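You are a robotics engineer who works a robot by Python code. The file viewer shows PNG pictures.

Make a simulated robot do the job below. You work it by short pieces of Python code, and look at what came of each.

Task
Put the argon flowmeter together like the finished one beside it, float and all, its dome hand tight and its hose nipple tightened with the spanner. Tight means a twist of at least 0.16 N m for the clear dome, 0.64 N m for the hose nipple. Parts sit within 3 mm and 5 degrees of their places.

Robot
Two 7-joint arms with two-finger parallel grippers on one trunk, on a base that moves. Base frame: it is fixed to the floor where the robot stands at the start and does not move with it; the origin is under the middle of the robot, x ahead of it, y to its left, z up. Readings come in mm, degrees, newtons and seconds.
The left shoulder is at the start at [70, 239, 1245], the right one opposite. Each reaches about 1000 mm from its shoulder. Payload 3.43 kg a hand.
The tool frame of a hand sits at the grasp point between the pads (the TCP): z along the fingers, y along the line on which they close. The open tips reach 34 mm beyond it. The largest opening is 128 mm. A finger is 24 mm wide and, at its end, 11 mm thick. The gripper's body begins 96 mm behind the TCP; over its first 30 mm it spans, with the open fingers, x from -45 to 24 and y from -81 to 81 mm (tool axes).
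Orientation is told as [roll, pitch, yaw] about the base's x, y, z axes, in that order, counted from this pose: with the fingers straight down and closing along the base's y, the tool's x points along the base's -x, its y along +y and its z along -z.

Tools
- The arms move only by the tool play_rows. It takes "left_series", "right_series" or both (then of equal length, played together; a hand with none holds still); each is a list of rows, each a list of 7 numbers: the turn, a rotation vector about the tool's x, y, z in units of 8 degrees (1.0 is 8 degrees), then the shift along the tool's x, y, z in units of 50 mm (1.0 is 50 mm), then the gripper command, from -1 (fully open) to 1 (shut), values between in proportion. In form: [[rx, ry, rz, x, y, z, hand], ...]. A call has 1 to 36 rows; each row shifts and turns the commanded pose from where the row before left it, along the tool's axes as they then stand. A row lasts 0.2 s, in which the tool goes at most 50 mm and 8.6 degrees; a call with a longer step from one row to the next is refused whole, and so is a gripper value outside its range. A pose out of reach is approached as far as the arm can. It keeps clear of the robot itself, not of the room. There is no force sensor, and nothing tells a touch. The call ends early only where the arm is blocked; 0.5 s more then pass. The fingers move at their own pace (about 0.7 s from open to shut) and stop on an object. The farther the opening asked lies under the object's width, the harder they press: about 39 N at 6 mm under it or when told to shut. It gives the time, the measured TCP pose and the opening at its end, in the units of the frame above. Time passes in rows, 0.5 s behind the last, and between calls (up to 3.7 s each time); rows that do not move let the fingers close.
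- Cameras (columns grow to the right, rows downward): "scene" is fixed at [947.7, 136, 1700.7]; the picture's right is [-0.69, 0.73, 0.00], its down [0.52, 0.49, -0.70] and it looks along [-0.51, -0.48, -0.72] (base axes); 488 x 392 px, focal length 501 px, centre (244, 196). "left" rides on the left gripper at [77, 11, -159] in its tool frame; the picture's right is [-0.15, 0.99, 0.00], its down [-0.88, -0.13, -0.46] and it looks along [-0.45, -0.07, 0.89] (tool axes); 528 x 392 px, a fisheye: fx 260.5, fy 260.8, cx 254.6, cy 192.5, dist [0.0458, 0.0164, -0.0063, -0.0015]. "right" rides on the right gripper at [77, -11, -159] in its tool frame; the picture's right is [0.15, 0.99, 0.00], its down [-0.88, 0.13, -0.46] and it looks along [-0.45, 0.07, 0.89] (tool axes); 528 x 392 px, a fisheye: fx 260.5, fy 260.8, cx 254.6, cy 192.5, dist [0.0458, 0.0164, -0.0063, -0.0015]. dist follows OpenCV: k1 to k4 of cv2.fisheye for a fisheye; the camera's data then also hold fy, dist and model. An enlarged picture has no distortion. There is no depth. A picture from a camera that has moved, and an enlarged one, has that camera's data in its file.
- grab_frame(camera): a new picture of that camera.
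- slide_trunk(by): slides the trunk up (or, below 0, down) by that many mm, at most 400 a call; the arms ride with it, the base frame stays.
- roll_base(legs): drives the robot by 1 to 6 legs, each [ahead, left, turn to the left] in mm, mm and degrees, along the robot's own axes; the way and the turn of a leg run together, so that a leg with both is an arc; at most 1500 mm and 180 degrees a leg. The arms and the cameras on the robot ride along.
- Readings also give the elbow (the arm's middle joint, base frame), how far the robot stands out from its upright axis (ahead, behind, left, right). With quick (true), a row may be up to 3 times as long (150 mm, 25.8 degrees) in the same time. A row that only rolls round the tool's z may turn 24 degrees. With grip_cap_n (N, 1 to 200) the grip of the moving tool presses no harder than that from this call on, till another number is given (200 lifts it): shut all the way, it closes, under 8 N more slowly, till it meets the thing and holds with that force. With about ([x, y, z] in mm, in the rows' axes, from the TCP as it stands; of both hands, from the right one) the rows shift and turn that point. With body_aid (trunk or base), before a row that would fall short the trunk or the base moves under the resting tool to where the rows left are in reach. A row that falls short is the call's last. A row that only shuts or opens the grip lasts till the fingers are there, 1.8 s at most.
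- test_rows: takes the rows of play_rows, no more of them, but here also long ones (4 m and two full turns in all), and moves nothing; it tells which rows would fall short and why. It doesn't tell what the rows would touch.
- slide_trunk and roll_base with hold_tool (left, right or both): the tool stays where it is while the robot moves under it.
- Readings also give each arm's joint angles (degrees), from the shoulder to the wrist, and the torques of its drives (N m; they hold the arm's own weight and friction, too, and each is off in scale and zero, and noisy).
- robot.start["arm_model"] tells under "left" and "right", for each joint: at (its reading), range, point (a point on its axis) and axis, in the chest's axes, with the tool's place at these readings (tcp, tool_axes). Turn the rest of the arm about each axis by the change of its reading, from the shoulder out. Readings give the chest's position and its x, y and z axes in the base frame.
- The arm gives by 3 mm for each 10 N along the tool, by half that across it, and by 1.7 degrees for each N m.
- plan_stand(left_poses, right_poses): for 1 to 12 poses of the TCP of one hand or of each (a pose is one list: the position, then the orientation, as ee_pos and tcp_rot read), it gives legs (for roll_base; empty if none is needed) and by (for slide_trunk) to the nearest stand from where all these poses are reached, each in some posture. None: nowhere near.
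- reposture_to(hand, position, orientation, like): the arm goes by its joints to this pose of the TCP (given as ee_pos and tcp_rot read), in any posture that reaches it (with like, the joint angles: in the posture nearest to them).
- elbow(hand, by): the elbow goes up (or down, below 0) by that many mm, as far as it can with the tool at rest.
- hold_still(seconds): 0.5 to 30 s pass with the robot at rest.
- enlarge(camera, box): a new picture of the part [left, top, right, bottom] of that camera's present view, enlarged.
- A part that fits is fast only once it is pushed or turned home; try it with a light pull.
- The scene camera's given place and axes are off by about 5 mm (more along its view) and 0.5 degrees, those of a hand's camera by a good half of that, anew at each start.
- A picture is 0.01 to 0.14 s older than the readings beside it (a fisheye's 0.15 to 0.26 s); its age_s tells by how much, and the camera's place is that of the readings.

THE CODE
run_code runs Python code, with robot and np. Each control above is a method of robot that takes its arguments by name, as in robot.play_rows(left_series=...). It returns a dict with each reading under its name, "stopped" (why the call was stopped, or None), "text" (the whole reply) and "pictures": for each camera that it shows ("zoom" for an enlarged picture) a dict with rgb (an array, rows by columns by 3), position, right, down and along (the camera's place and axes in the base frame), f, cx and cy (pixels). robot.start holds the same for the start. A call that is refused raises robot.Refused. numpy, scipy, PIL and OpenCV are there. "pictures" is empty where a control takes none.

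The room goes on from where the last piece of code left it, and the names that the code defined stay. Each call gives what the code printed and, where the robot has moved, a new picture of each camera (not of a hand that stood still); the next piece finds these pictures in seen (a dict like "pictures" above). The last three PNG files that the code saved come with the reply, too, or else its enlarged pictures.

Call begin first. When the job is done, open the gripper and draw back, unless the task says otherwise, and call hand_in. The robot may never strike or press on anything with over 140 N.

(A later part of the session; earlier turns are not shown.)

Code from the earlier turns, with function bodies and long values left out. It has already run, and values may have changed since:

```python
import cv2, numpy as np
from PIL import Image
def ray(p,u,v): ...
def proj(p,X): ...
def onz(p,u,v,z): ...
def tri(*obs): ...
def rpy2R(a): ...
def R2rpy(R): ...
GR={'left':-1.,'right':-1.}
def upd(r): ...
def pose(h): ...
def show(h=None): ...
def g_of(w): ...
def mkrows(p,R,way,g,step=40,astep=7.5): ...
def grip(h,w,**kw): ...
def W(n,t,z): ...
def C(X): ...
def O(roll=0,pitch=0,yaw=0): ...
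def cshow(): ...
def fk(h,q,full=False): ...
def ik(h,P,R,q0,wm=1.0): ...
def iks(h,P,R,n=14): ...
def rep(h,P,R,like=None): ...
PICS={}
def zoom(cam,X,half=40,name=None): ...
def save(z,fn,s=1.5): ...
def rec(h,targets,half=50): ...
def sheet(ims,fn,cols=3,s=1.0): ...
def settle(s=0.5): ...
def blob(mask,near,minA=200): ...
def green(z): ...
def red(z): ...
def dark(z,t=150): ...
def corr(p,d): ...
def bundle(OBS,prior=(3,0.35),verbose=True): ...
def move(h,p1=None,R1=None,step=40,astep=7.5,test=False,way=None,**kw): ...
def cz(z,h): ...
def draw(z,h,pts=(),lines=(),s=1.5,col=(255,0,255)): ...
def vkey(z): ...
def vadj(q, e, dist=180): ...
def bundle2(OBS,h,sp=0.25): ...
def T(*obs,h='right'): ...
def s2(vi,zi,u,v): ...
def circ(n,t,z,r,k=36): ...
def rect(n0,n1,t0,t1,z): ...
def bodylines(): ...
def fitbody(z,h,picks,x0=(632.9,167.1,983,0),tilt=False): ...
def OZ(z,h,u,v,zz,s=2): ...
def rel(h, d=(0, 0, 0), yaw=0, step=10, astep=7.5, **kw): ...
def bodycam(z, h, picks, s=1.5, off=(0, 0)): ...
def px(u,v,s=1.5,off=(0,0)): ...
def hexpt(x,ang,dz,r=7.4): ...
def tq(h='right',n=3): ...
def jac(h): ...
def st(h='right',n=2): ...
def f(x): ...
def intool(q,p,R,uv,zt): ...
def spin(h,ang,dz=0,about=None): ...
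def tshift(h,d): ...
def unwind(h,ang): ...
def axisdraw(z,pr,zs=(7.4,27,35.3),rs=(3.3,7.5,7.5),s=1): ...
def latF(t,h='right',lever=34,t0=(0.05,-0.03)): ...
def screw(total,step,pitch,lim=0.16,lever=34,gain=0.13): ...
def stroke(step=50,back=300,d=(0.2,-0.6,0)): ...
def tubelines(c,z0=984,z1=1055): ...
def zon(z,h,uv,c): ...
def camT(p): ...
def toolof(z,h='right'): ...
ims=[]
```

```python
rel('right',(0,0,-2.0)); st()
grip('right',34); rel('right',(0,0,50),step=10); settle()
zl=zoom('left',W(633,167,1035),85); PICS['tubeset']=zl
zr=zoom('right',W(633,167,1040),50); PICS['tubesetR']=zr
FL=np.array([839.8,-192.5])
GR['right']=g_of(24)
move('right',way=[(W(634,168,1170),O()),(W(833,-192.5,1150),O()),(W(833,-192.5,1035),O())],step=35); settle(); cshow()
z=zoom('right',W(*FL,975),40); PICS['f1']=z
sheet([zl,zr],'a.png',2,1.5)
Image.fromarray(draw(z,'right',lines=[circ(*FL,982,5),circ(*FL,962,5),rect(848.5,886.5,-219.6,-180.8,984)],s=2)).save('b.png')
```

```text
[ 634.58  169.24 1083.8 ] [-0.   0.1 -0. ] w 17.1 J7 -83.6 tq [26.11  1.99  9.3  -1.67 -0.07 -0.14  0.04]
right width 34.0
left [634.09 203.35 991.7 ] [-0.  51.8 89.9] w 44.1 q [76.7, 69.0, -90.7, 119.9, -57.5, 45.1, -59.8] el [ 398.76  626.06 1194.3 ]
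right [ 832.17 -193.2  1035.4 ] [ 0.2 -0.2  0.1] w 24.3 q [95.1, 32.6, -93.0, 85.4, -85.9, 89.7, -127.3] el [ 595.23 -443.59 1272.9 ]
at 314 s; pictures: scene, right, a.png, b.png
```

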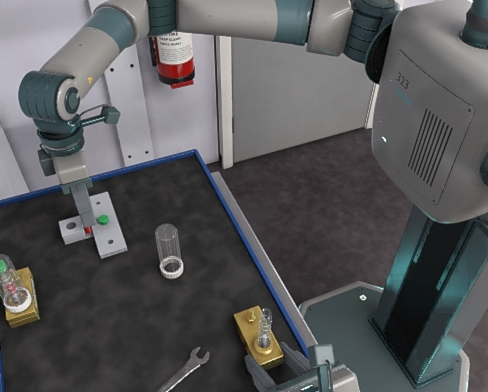

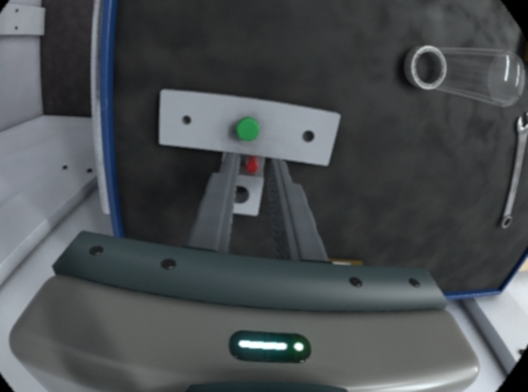

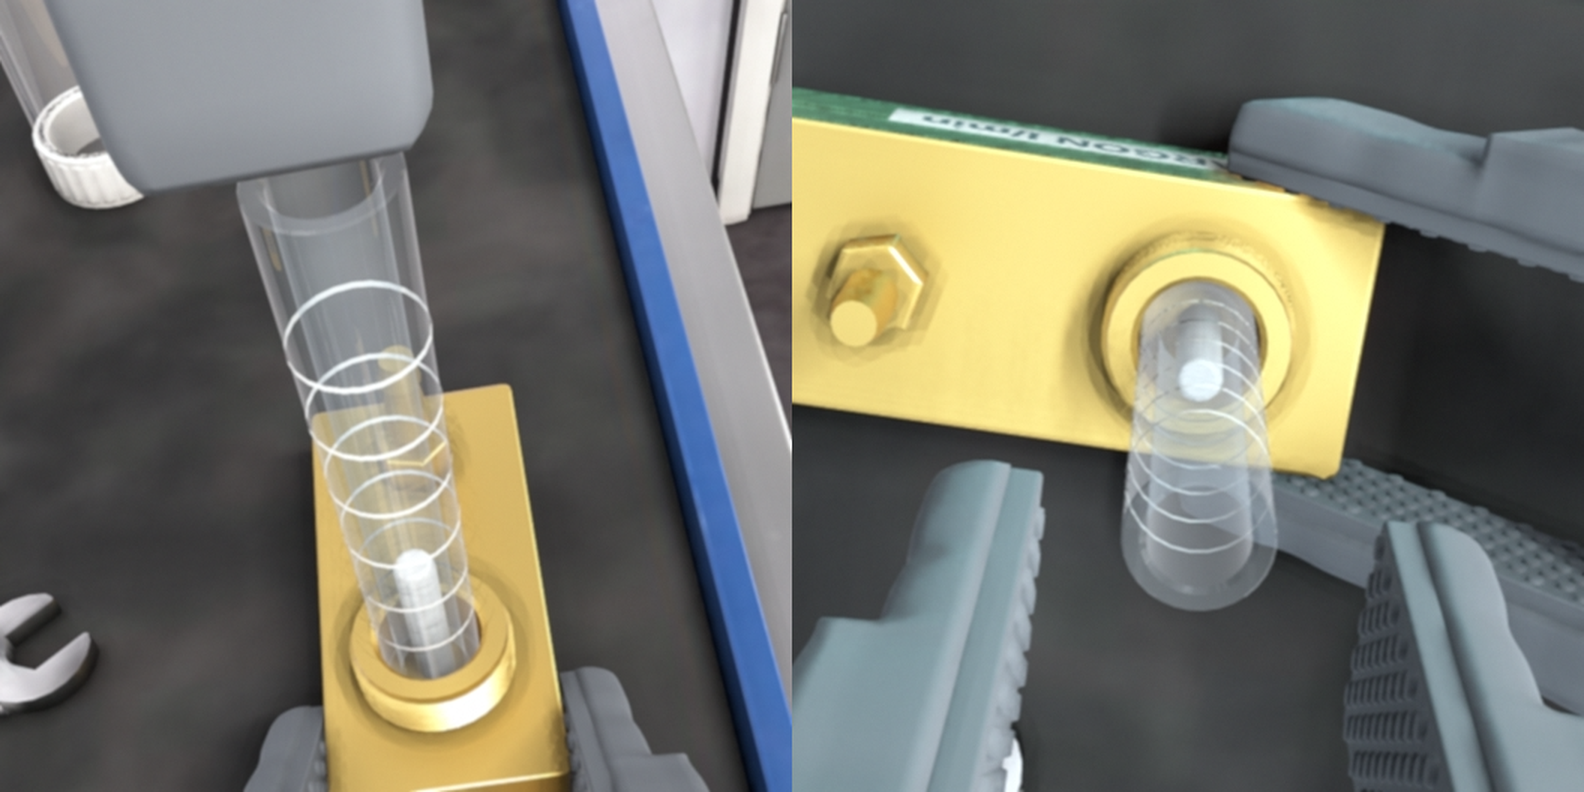

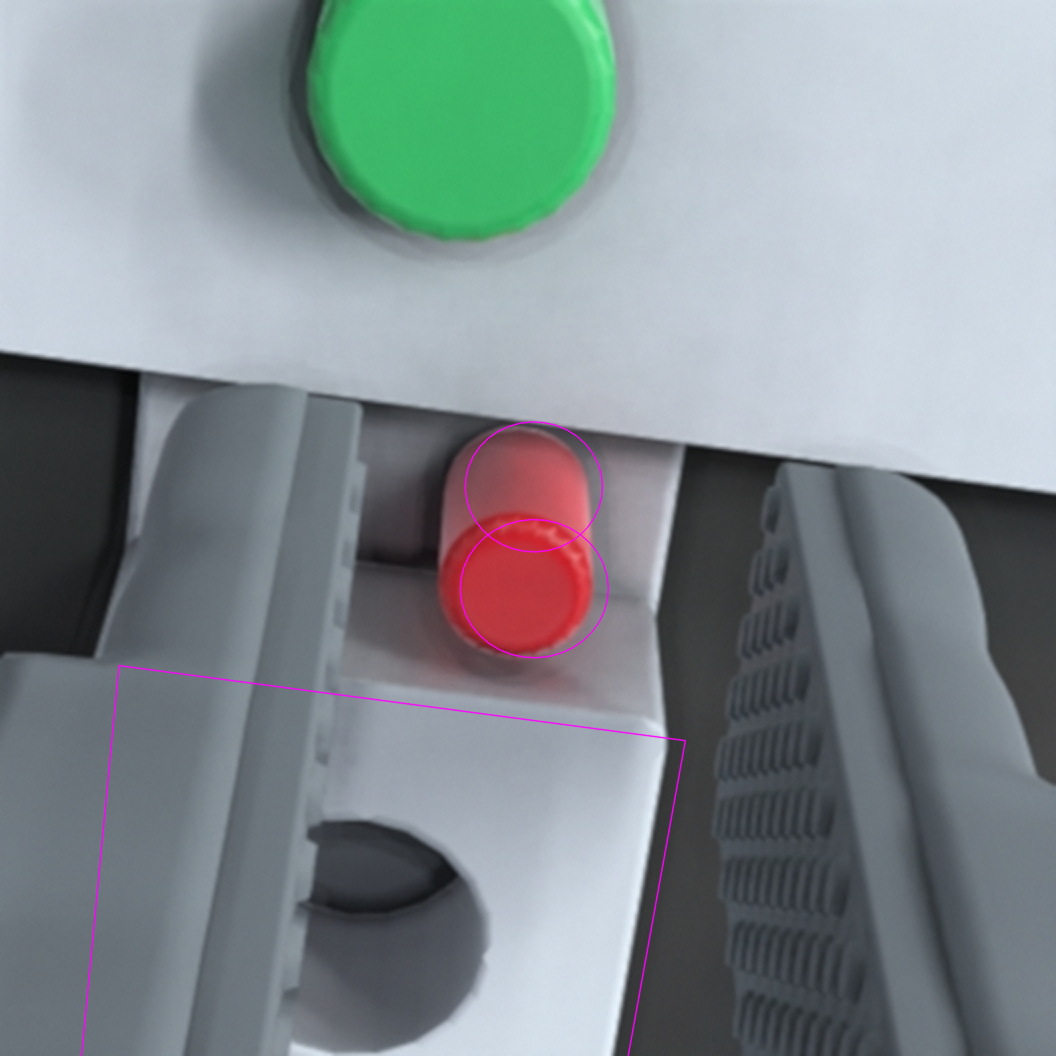

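```python
p,R=toolof(z); a=OZ(z,'right',516,585,982); print(a,C(p),'holder edge',OZ(z,'right',500,700,984),'green',OZ(z,'right',461,95,979))
d=a-C(p)+[-6.3,0,0]
rel('right',(d[0],d[1],0)); rel('right',(0,0,-15),step=5); st()
z=zoom('right',W(*FL,975),40); PICS['f2']=z
p,R=toolof(z); c=C(p); print(c)
Image.fromarray(draw(z,'right',lines=[circ(c[0]+6.3,c[1],982,5.15),circ(c[0]+6.3,c[1],962,5.15),rect(c[0]-12,c[0]+12,c[1]-12,c[1]+12,984)],s=2)).save('b.png')
```

```text
[ 839.7  -193.73  982.  ] [ 833.63 -192.77 1035.23] holder edge [ 847.35 -193.73  984.  ] green [ 808.2  -201.78  979.  ]
[ 833.09 -192.8  1020.3 ] [ 0.2 -0.2  0.1] w 24.3 J7 -127.3 tq [30.16 -0.14 10.14 -0.71  0.07 -0.04  0.08]
[ 833.15 -194.16 1020.56]
at 317 s; pictures: scene, right, b.png
```

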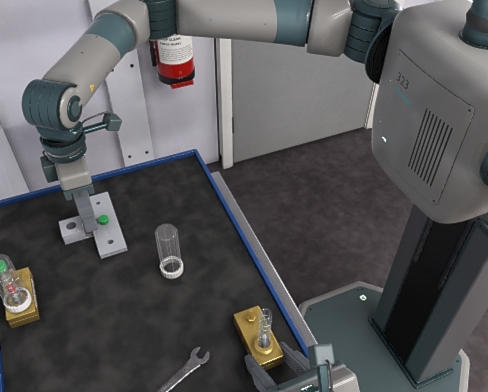

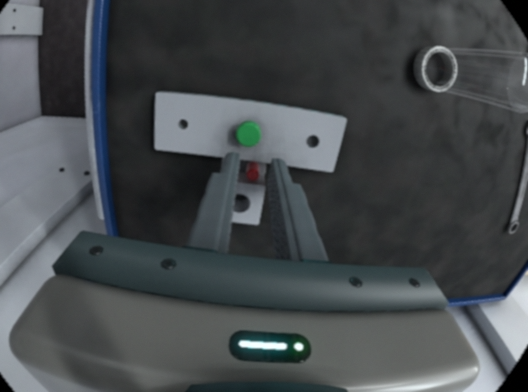

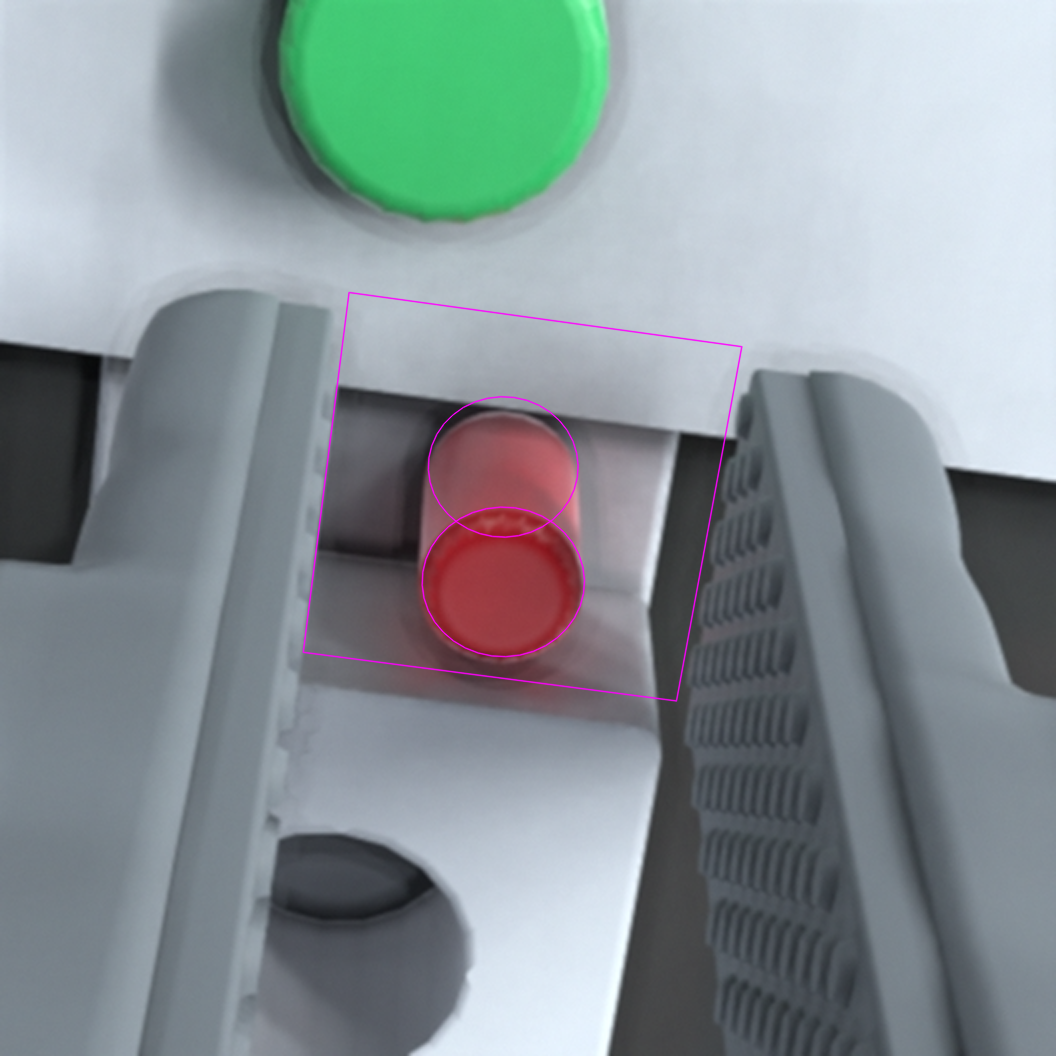

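```python
rel('right',(0,0,-7),step=4); st(); rel('right',(0,0,-7),step=3.5); st()
z0=zoom('right',W(*FL,975),40)
grip('right',0,grip_cap_n=8); st()
z1=zoom('right',W(*FL,975),40)
sheet([z0,z1],'a.png',2,1.5)
```

```text
[ 833.31 -193.57 1013.2 ] [ 0.2 -0.2  0.1] w 24.3 J7 -127.3 tq [30.64 -0.24 10.06 -0.41  0.07 -0.04  0.1 ]
[ 833.06 -192.48 1007.2 ] [ 0.2 -0.2  0.1] w 24.3 J7 -127.2 tq [30.41  0.04 10.02 -0.5   0.08 -0.05  0.06]
right width 9.9
[ 832.88 -194.09 1007.  ] [ 0.1  0.  -0. ] w 9.9 J7 -127.4 tq [30.57  0.01 10.09 -0.6   0.07 -0.02  0.06]
at 323 s; pictures: scene, right, a.png
```

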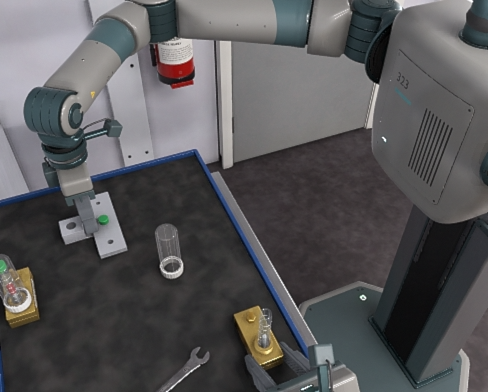

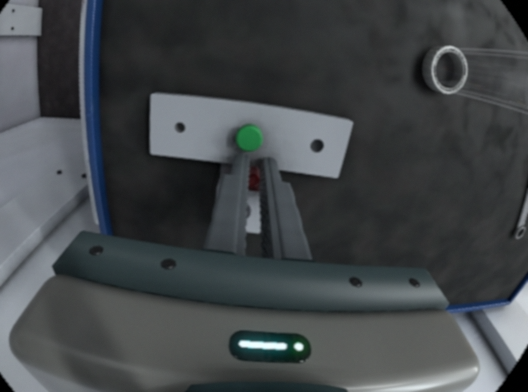

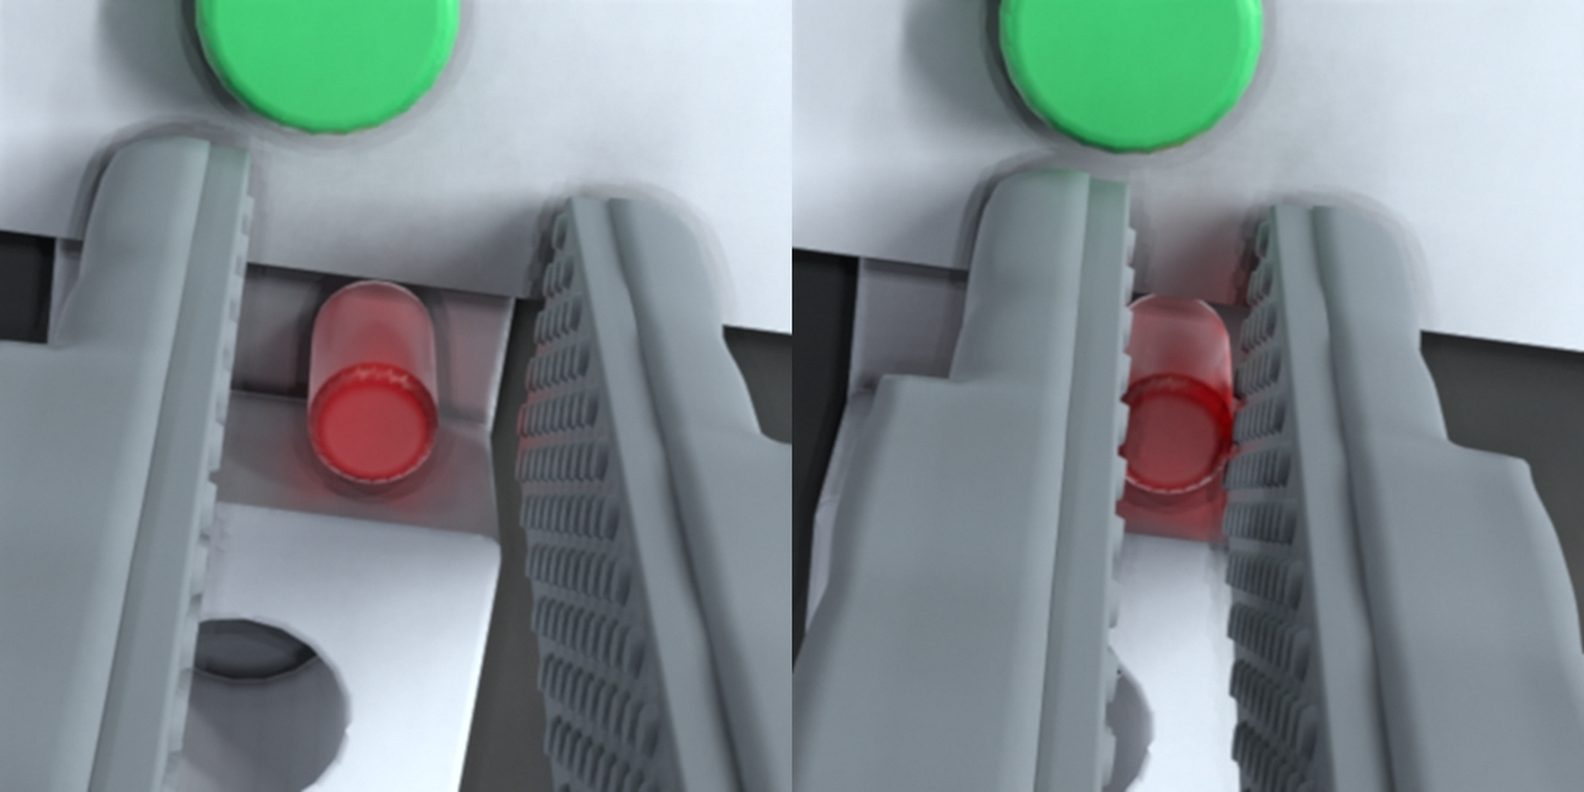

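```python
rel('right',(0,0,30),step=6)
move('right',way=[(W(833,-193,1160),O()),(W(633.4,162.4,1170),O(0,0,80)),(W(633.4,162.4,1136),O(0,0,80))],step=30); settle(); cshow()
zl=zoom('left',W(633,167,1085),55); zr=zoom('right',W(633,167,1085),40)
sheet([zl,zr],'a.png',2,1.5)
```

```text
left [633.88 203.59 991.7 ] [ 0.  51.8 89.8] w 44.1 q [76.6, 68.7, -90.8, 119.8, -57.8, 45.0, -59.6] el [ 402.16  626.   1199.4 ]
right [ 633.31  163.35 1135.  ] [-0.2 -0.2 79.6] w 9.9 q [102.1, -4.2, -83.3, 91.2, -78.2, 95.3, -163.1] el [ 634.58 -174.97 1337.4 ]
at 329 s; pictures: scene, right, a.png
```

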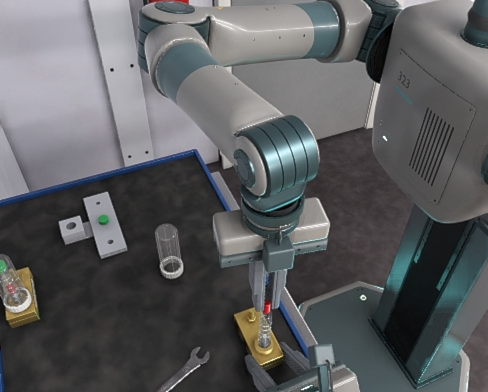

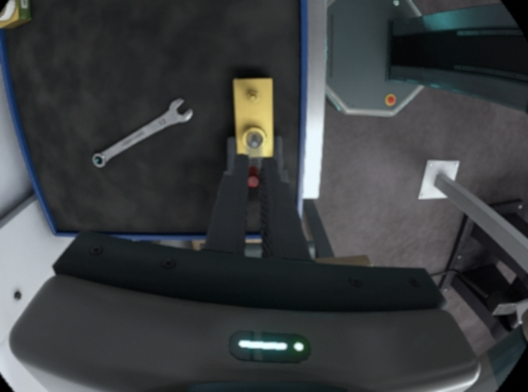

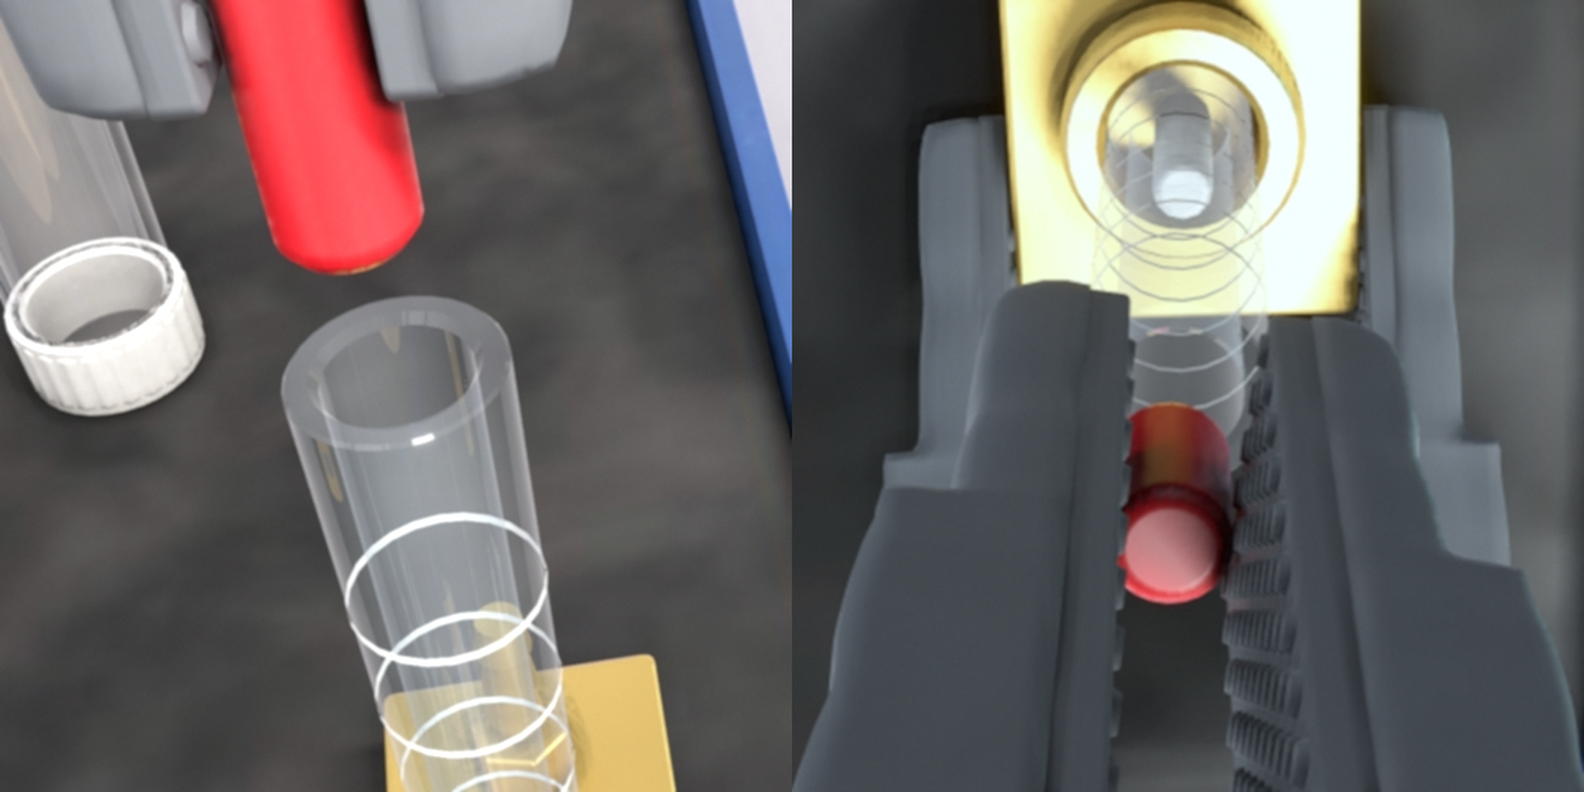

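```python
def relvec(X0,*views):
    # views: (z,h,uv_ref,uv_obj); returns object minus reference, cart axes
    obs=[]
    for z,h,a,b in views:
        q=cz(z,h); o,d=ray(q,*a); X=W(*X0); foot=o+d*((X-o)@d); q['position']=q['position']+(X-foot); obs.append((q,*b))
    X,e=tri(*obs); return C(X)-np.array(X0),e
MOUTH=(633.5,167,1079)
o=(792,0)
print(relvec(MOUTH,(zl,'left',px(396,373),px(348,224)),(zr,'right',px(1186,392,off=o),px(1176,457,off=o))))
Image.fromarray(cv2.resize(zr['rgb'][170:420,170:370].astype(np.uint8),None,fx=4,fy=4,interpolation=cv2.INTER_CUBIC)).save('a.png')
```

```text
(array([ 0.79,  1.55, 11.52]), [0.13, 0.13])
at 329 s; pictures: a.png
```

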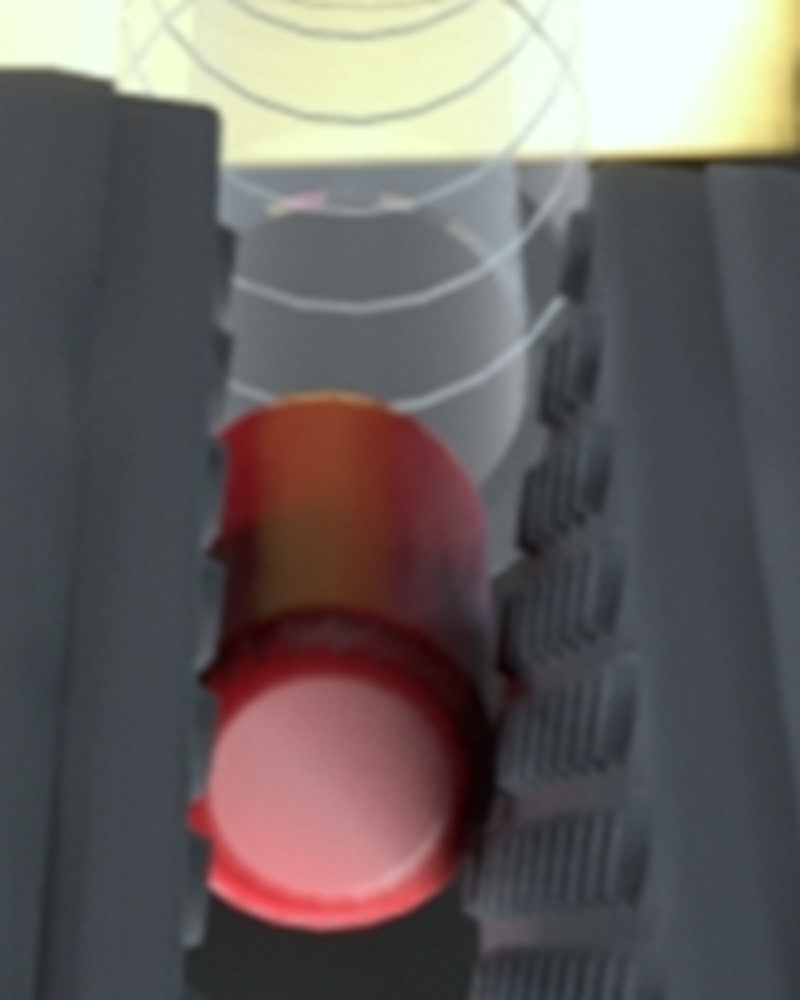

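```python
rel('right',(-0.8,-1.5,0)); rel('right',(0,0,-9),step=3); st()
zl=zoom('left',W(633,167,1082),45); zr=zoom('right',W(633,167,1085),25)
sheet([zl,zr],'a.png',2,1.5)
```

```text
[ 632.9  162.3 1127.2] [-0.2 -0.2 79.6] w 9.9 J7 -162.8 tq [26.89  2.33 10.12 -1.67  0.04 -0.02  0.07]
at 332 s; pictures: scene, right, a.png
```

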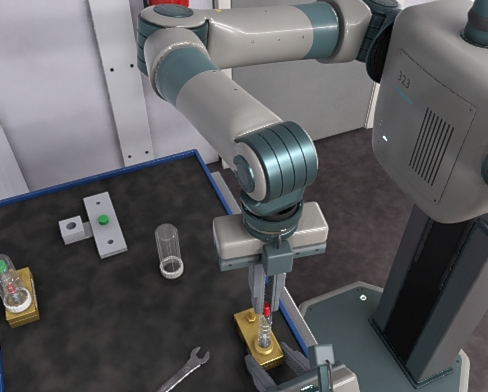

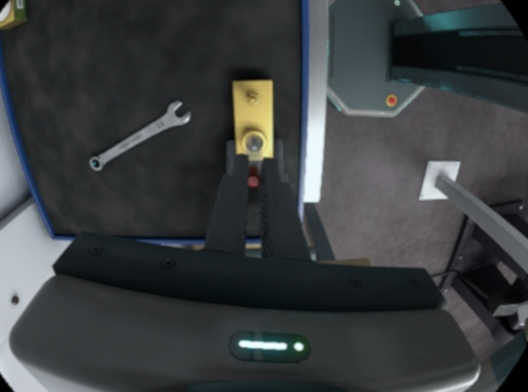

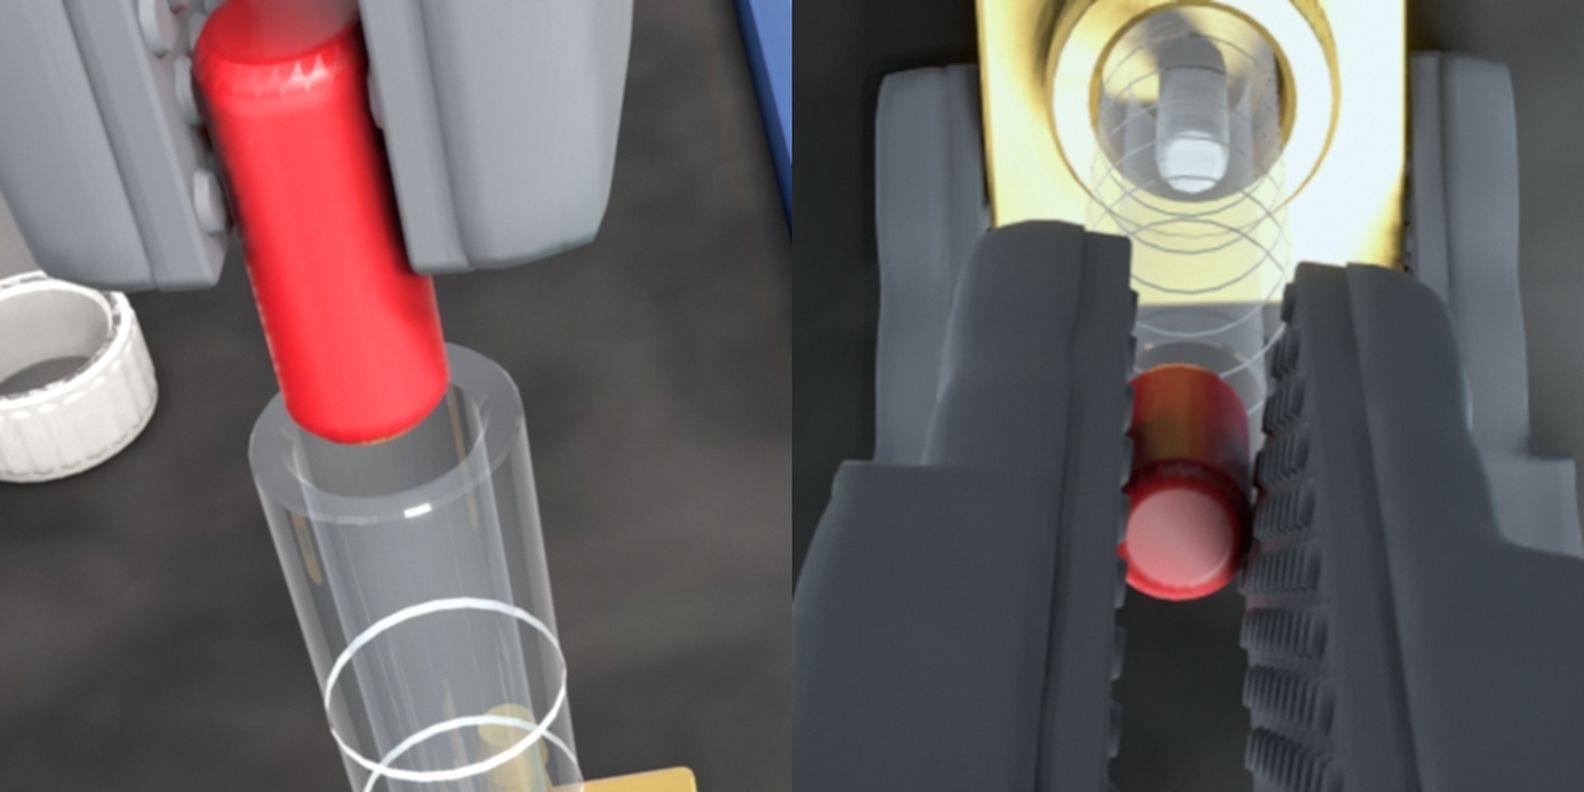

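```python
d,e=relvec(MOUTH,(zl,'left',px(386,431),px(367,390)),(zr,'right',px(1188,420,off=o),px(1183,430,off=o))); print(d,e)
rel('right',(-d[0],-d[1],0))
ims=[]
for dz in (-3,-2.5,-3):
    rel('right',(0,0,dz),step=1.5); t=st(); ims.append(zoom('left',W(633,167,1078),50))
    if t[0]<25.6 or abs(t[4]-0.05)>0.15 or abs(t[5]+0.03)>0.15: print('load'); break
sheet(ims,'a.png',3,1)
```

```text
[ 0.47 -0.26  2.57] [0.12, 0.12]
[ 633.01  162.79 1123.2 ] [-0.2 -0.2 79.6] w 9.9 J7 -162.6 tq [26.89  2.26 10.14 -1.61  0.03 -0.01  0.05]
[ 632.29  163.45 1121.  ] [-0.2 -0.2 79.6] w 9.9 J7 -162.6 tq [27.05  1.9  10.12 -1.69  0.05 -0.02  0.06]
[ 633.41  161.87 1118.4 ] [-0.2 -0.2 79.6] w 9.9 J7 -162.5 tq [26.76  2.51 10.16 -1.8   0.05 -0.01  0.07]
at 338 s; pictures: scene, right, a.png
```

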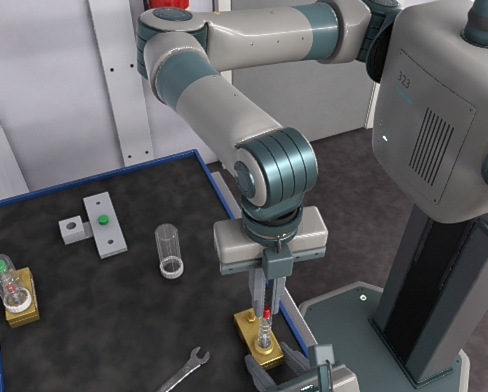

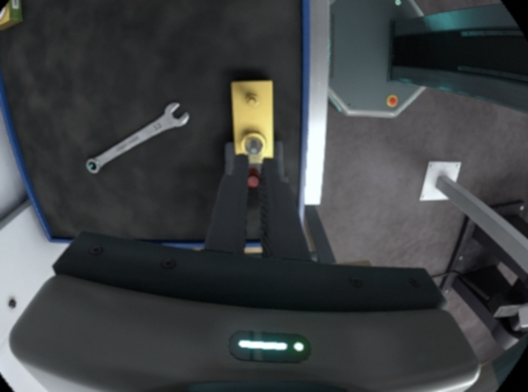

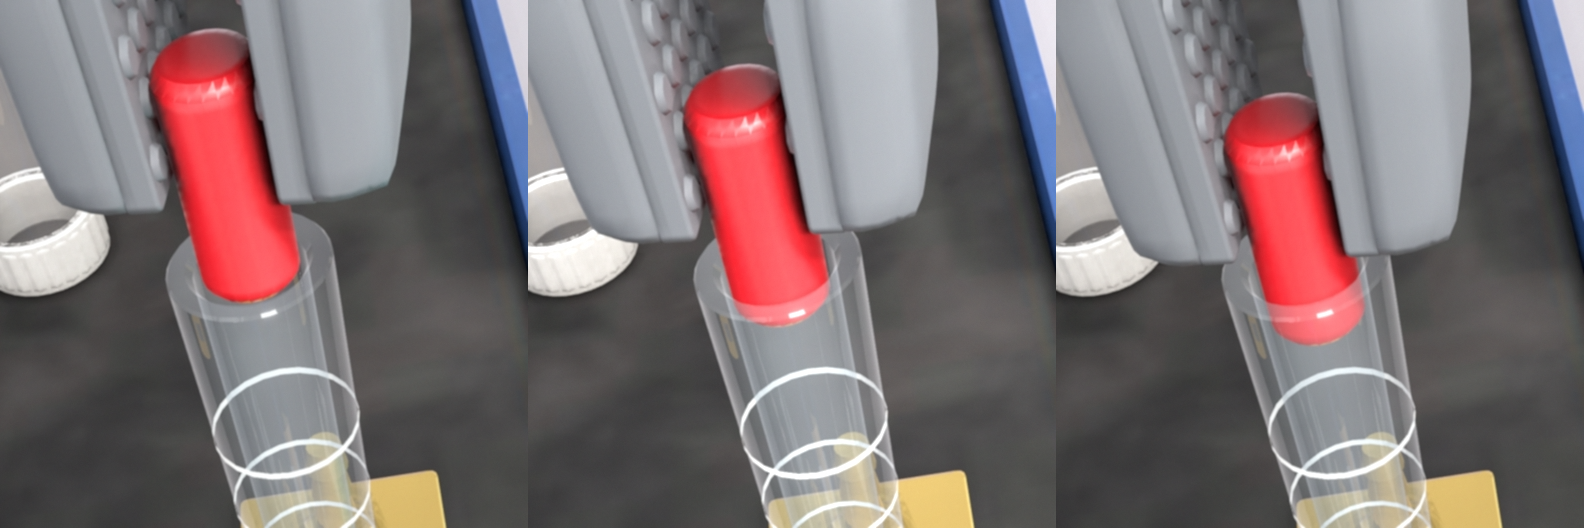

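```python
rel('right',(0,0,-3),step=1.5); st()
grip('right',20); settle(1.0); rel('right',(0,0,45),step=12); settle()
zl=zoom('left',W(633,167,1040),85); PICS['floatin']=zl
save(zl,'a.png',2)
```

```text
[ 632.08  161.41 1114.8 ] [-0.2 -0.2 79.6] w 9.9 J7 -162.4 tq [26.91  1.71 10.04 -1.76  0.06 -0.01  0.07]
right width 20.3
at 342 s; pictures: scene, right, a.png
```

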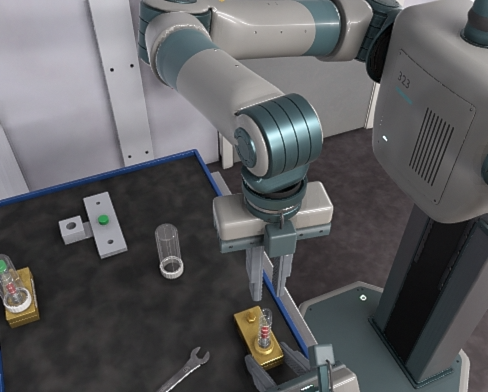

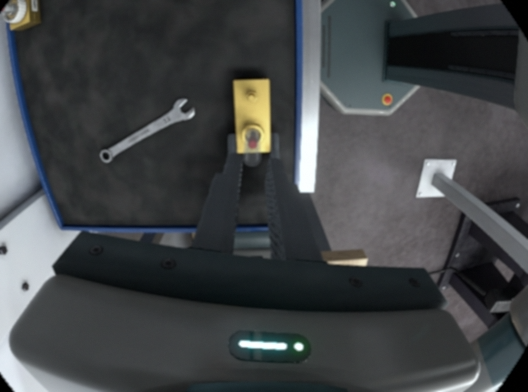

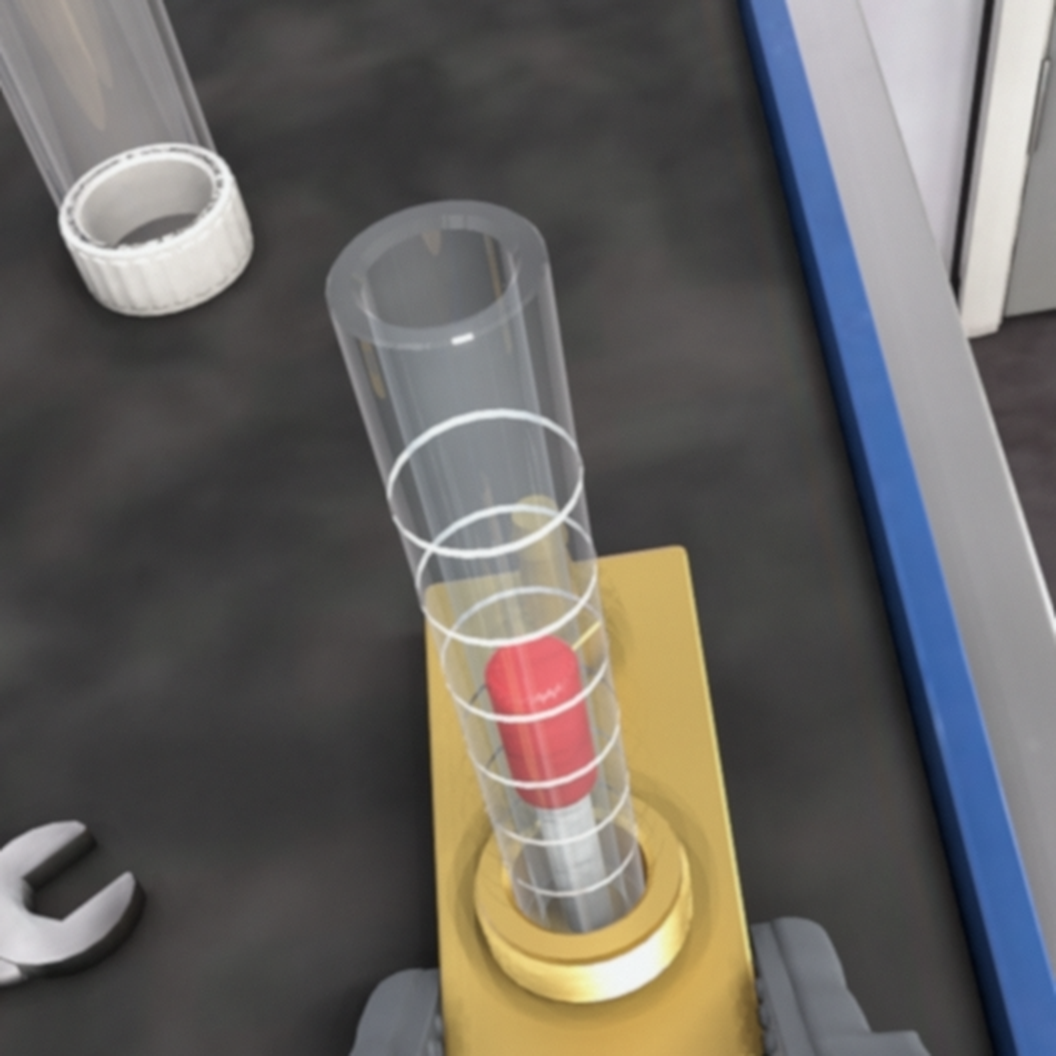

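```python
GP=np.array([807.6,-200.8])
GR['right']=g_of(36)
move('right',way=[(W(634,163,1170),O(0,0,60)),(W(*GP,1150),O()),(W(*GP,1022),O())],step=35); settle(); cshow()
z=zoom('right',W(*GP,975),40); p,R=toolof(z); c=C(p); print(c)
Image.fromarray(draw(z,'right',lines=[circ(c[0],c[1],978.5,10.2),circ(c[0],c[1],968.5,10.2)],s=2)).save('b.png')
```

```text
left [634.09 203.35 991.7 ] [-0.  51.8 89.9] w 44.1 q [76.4, 68.9, -90.8, 119.7, -57.6, 44.9, -60.0] el [ 401.21  629.95 1199.  ]
right [ 809.14 -198.15 1021.8 ] [ 0.  -0.1  0.3] w 36.0 q [93.6, 35.1, -93.0, 91.2, -87.3, 88.7, -124.3] el [ 590.75 -456.42 1265.4 ]
[ 809.66 -197.26 1021.3 ]
at 347 s; pictures: scene, right, b.png
```

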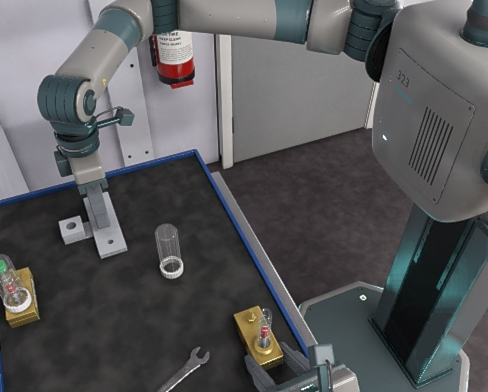

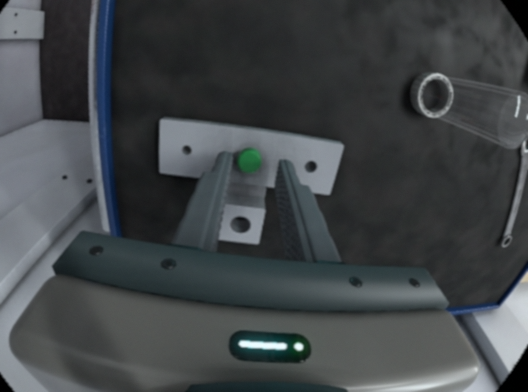

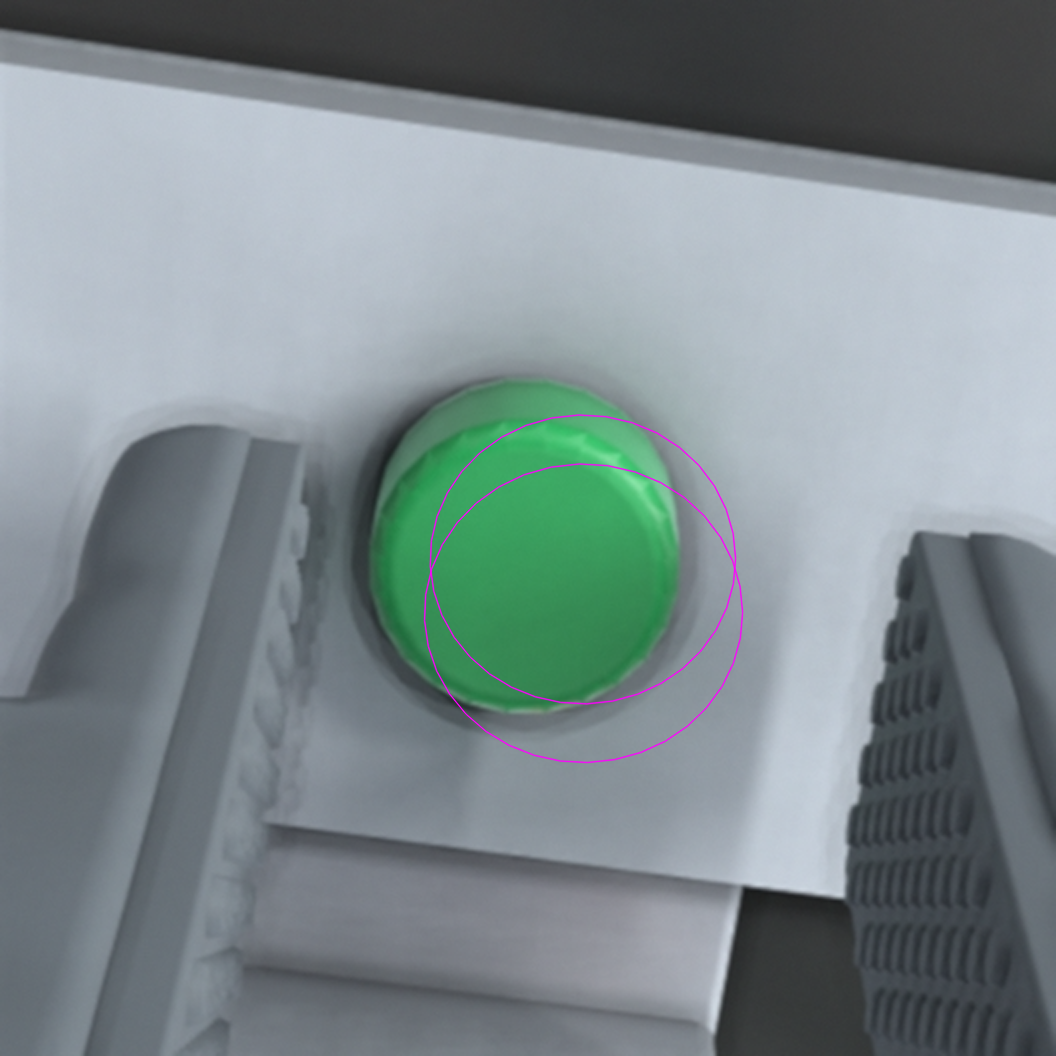

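```python
a=OZ(z,'right',525,566,977.5); d=a-c; print(a,d)
rel('right',(d[0],d[1],0)); rel('right',(0,0,-11),step=4); st(); rel('right',(0,0,1004.3-pose('right')[0][2]),step=3); st()
z=zoom('right',W(*GP,975),40); p,R=toolof(z); c=C(p); print(c)
Image.fromarray(draw(z,'right',lines=[circ(c[0],c[1],977.5,10),circ(c[0],c[1],968.5,10)],s=2)).save('b.png')
```

```text
[ 807.22 -201.37  977.5 ] [ -2.45  -4.12 -43.8 ]
[ 807.61 -200.66 1009.6 ] [ 0.  -0.1  0.3] w 36.0 J7 -124.5 tq [29.27 -0.38 10.21 -0.59  0.04 -0.04  0.05]
[ 808.25 -202.89 1004.5 ] [ 0.  -0.1  0.3] w 36.0 J7 -124.5 tq [29.82 -0.08 10.17 -0.54  0.04 -0.05  0.07]
[ 809.16 -201.82 1005.65]
at 353 s; pictures: scene, right, b.png
```

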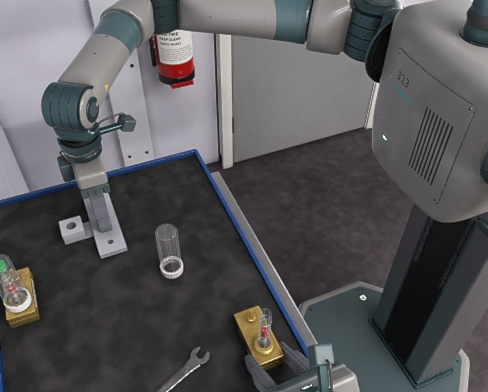

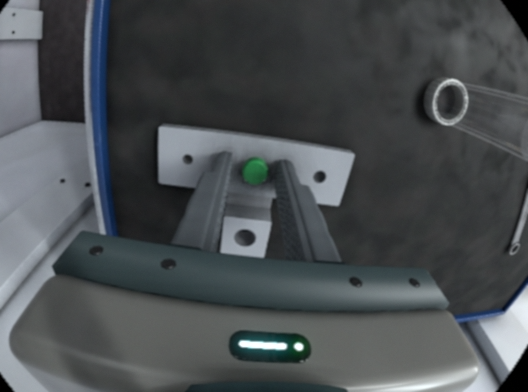

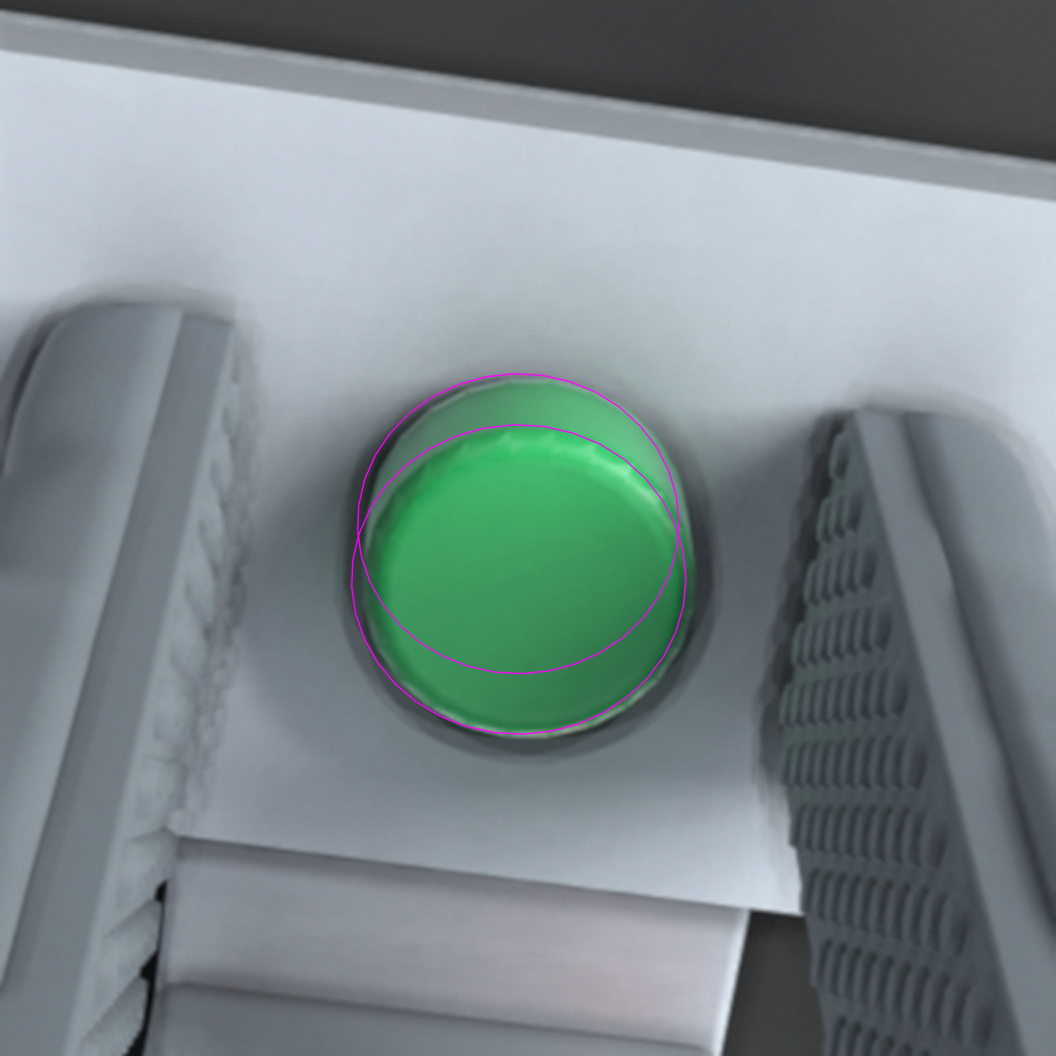

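```python
rel('right',(0,0.5,-0.5)); grip('right',0,grip_cap_n=15); st()
rel('right',(0,0,25),step=5); st()
z=zoom('right',W(*GP,1000),40)
move('right',way=[(W(*GP,1165),O()),(W(633.6,167.8,1170),O(0,0,80)),(W(633.6,167.8,1136),O(0,0,80))],step=30); settle(); cshow()
zl=zoom('left',W(633,167,1087),55); zr=zoom('right',W(633,167,1085),40)
sheet([zl,zr],'a.png',2,1.5); save(z,'b.png',1)
```

```text
right width 18.9
[ 807.82 -201.88 1006.2 ] [-0.1  0.1  0.3] w 18.9 J7 -124.6 tq [29.3  -0.29 10.27 -0.49  0.06 -0.04  0.07]
[ 806.99 -201.48 1029.5 ] [-0.1  0.1  0.3] w 18.9 J7 -124.6 tq [29.14 -0.75 10.16 -0.73  0.06 -0.05  0.1 ]
left [633.83 203.46 991.7 ] [-0.  51.7 89.8] w 44.1 q [76.5, 68.7, -90.7, 119.8, -57.8, 45.0, -59.6] el [ 402.12  627.62 1198.2 ]
right [ 633.85  167.4  1137.2 ] [ 0.1 -0.3 79.8] w 18.9 q [102.5, -4.6, -83.5, 90.2, -77.7, 94.9, -163.6] el [ 632.19 -171.21 1334.2 ]
at 363 s; pictures: scene, right, a.png, b.png
```

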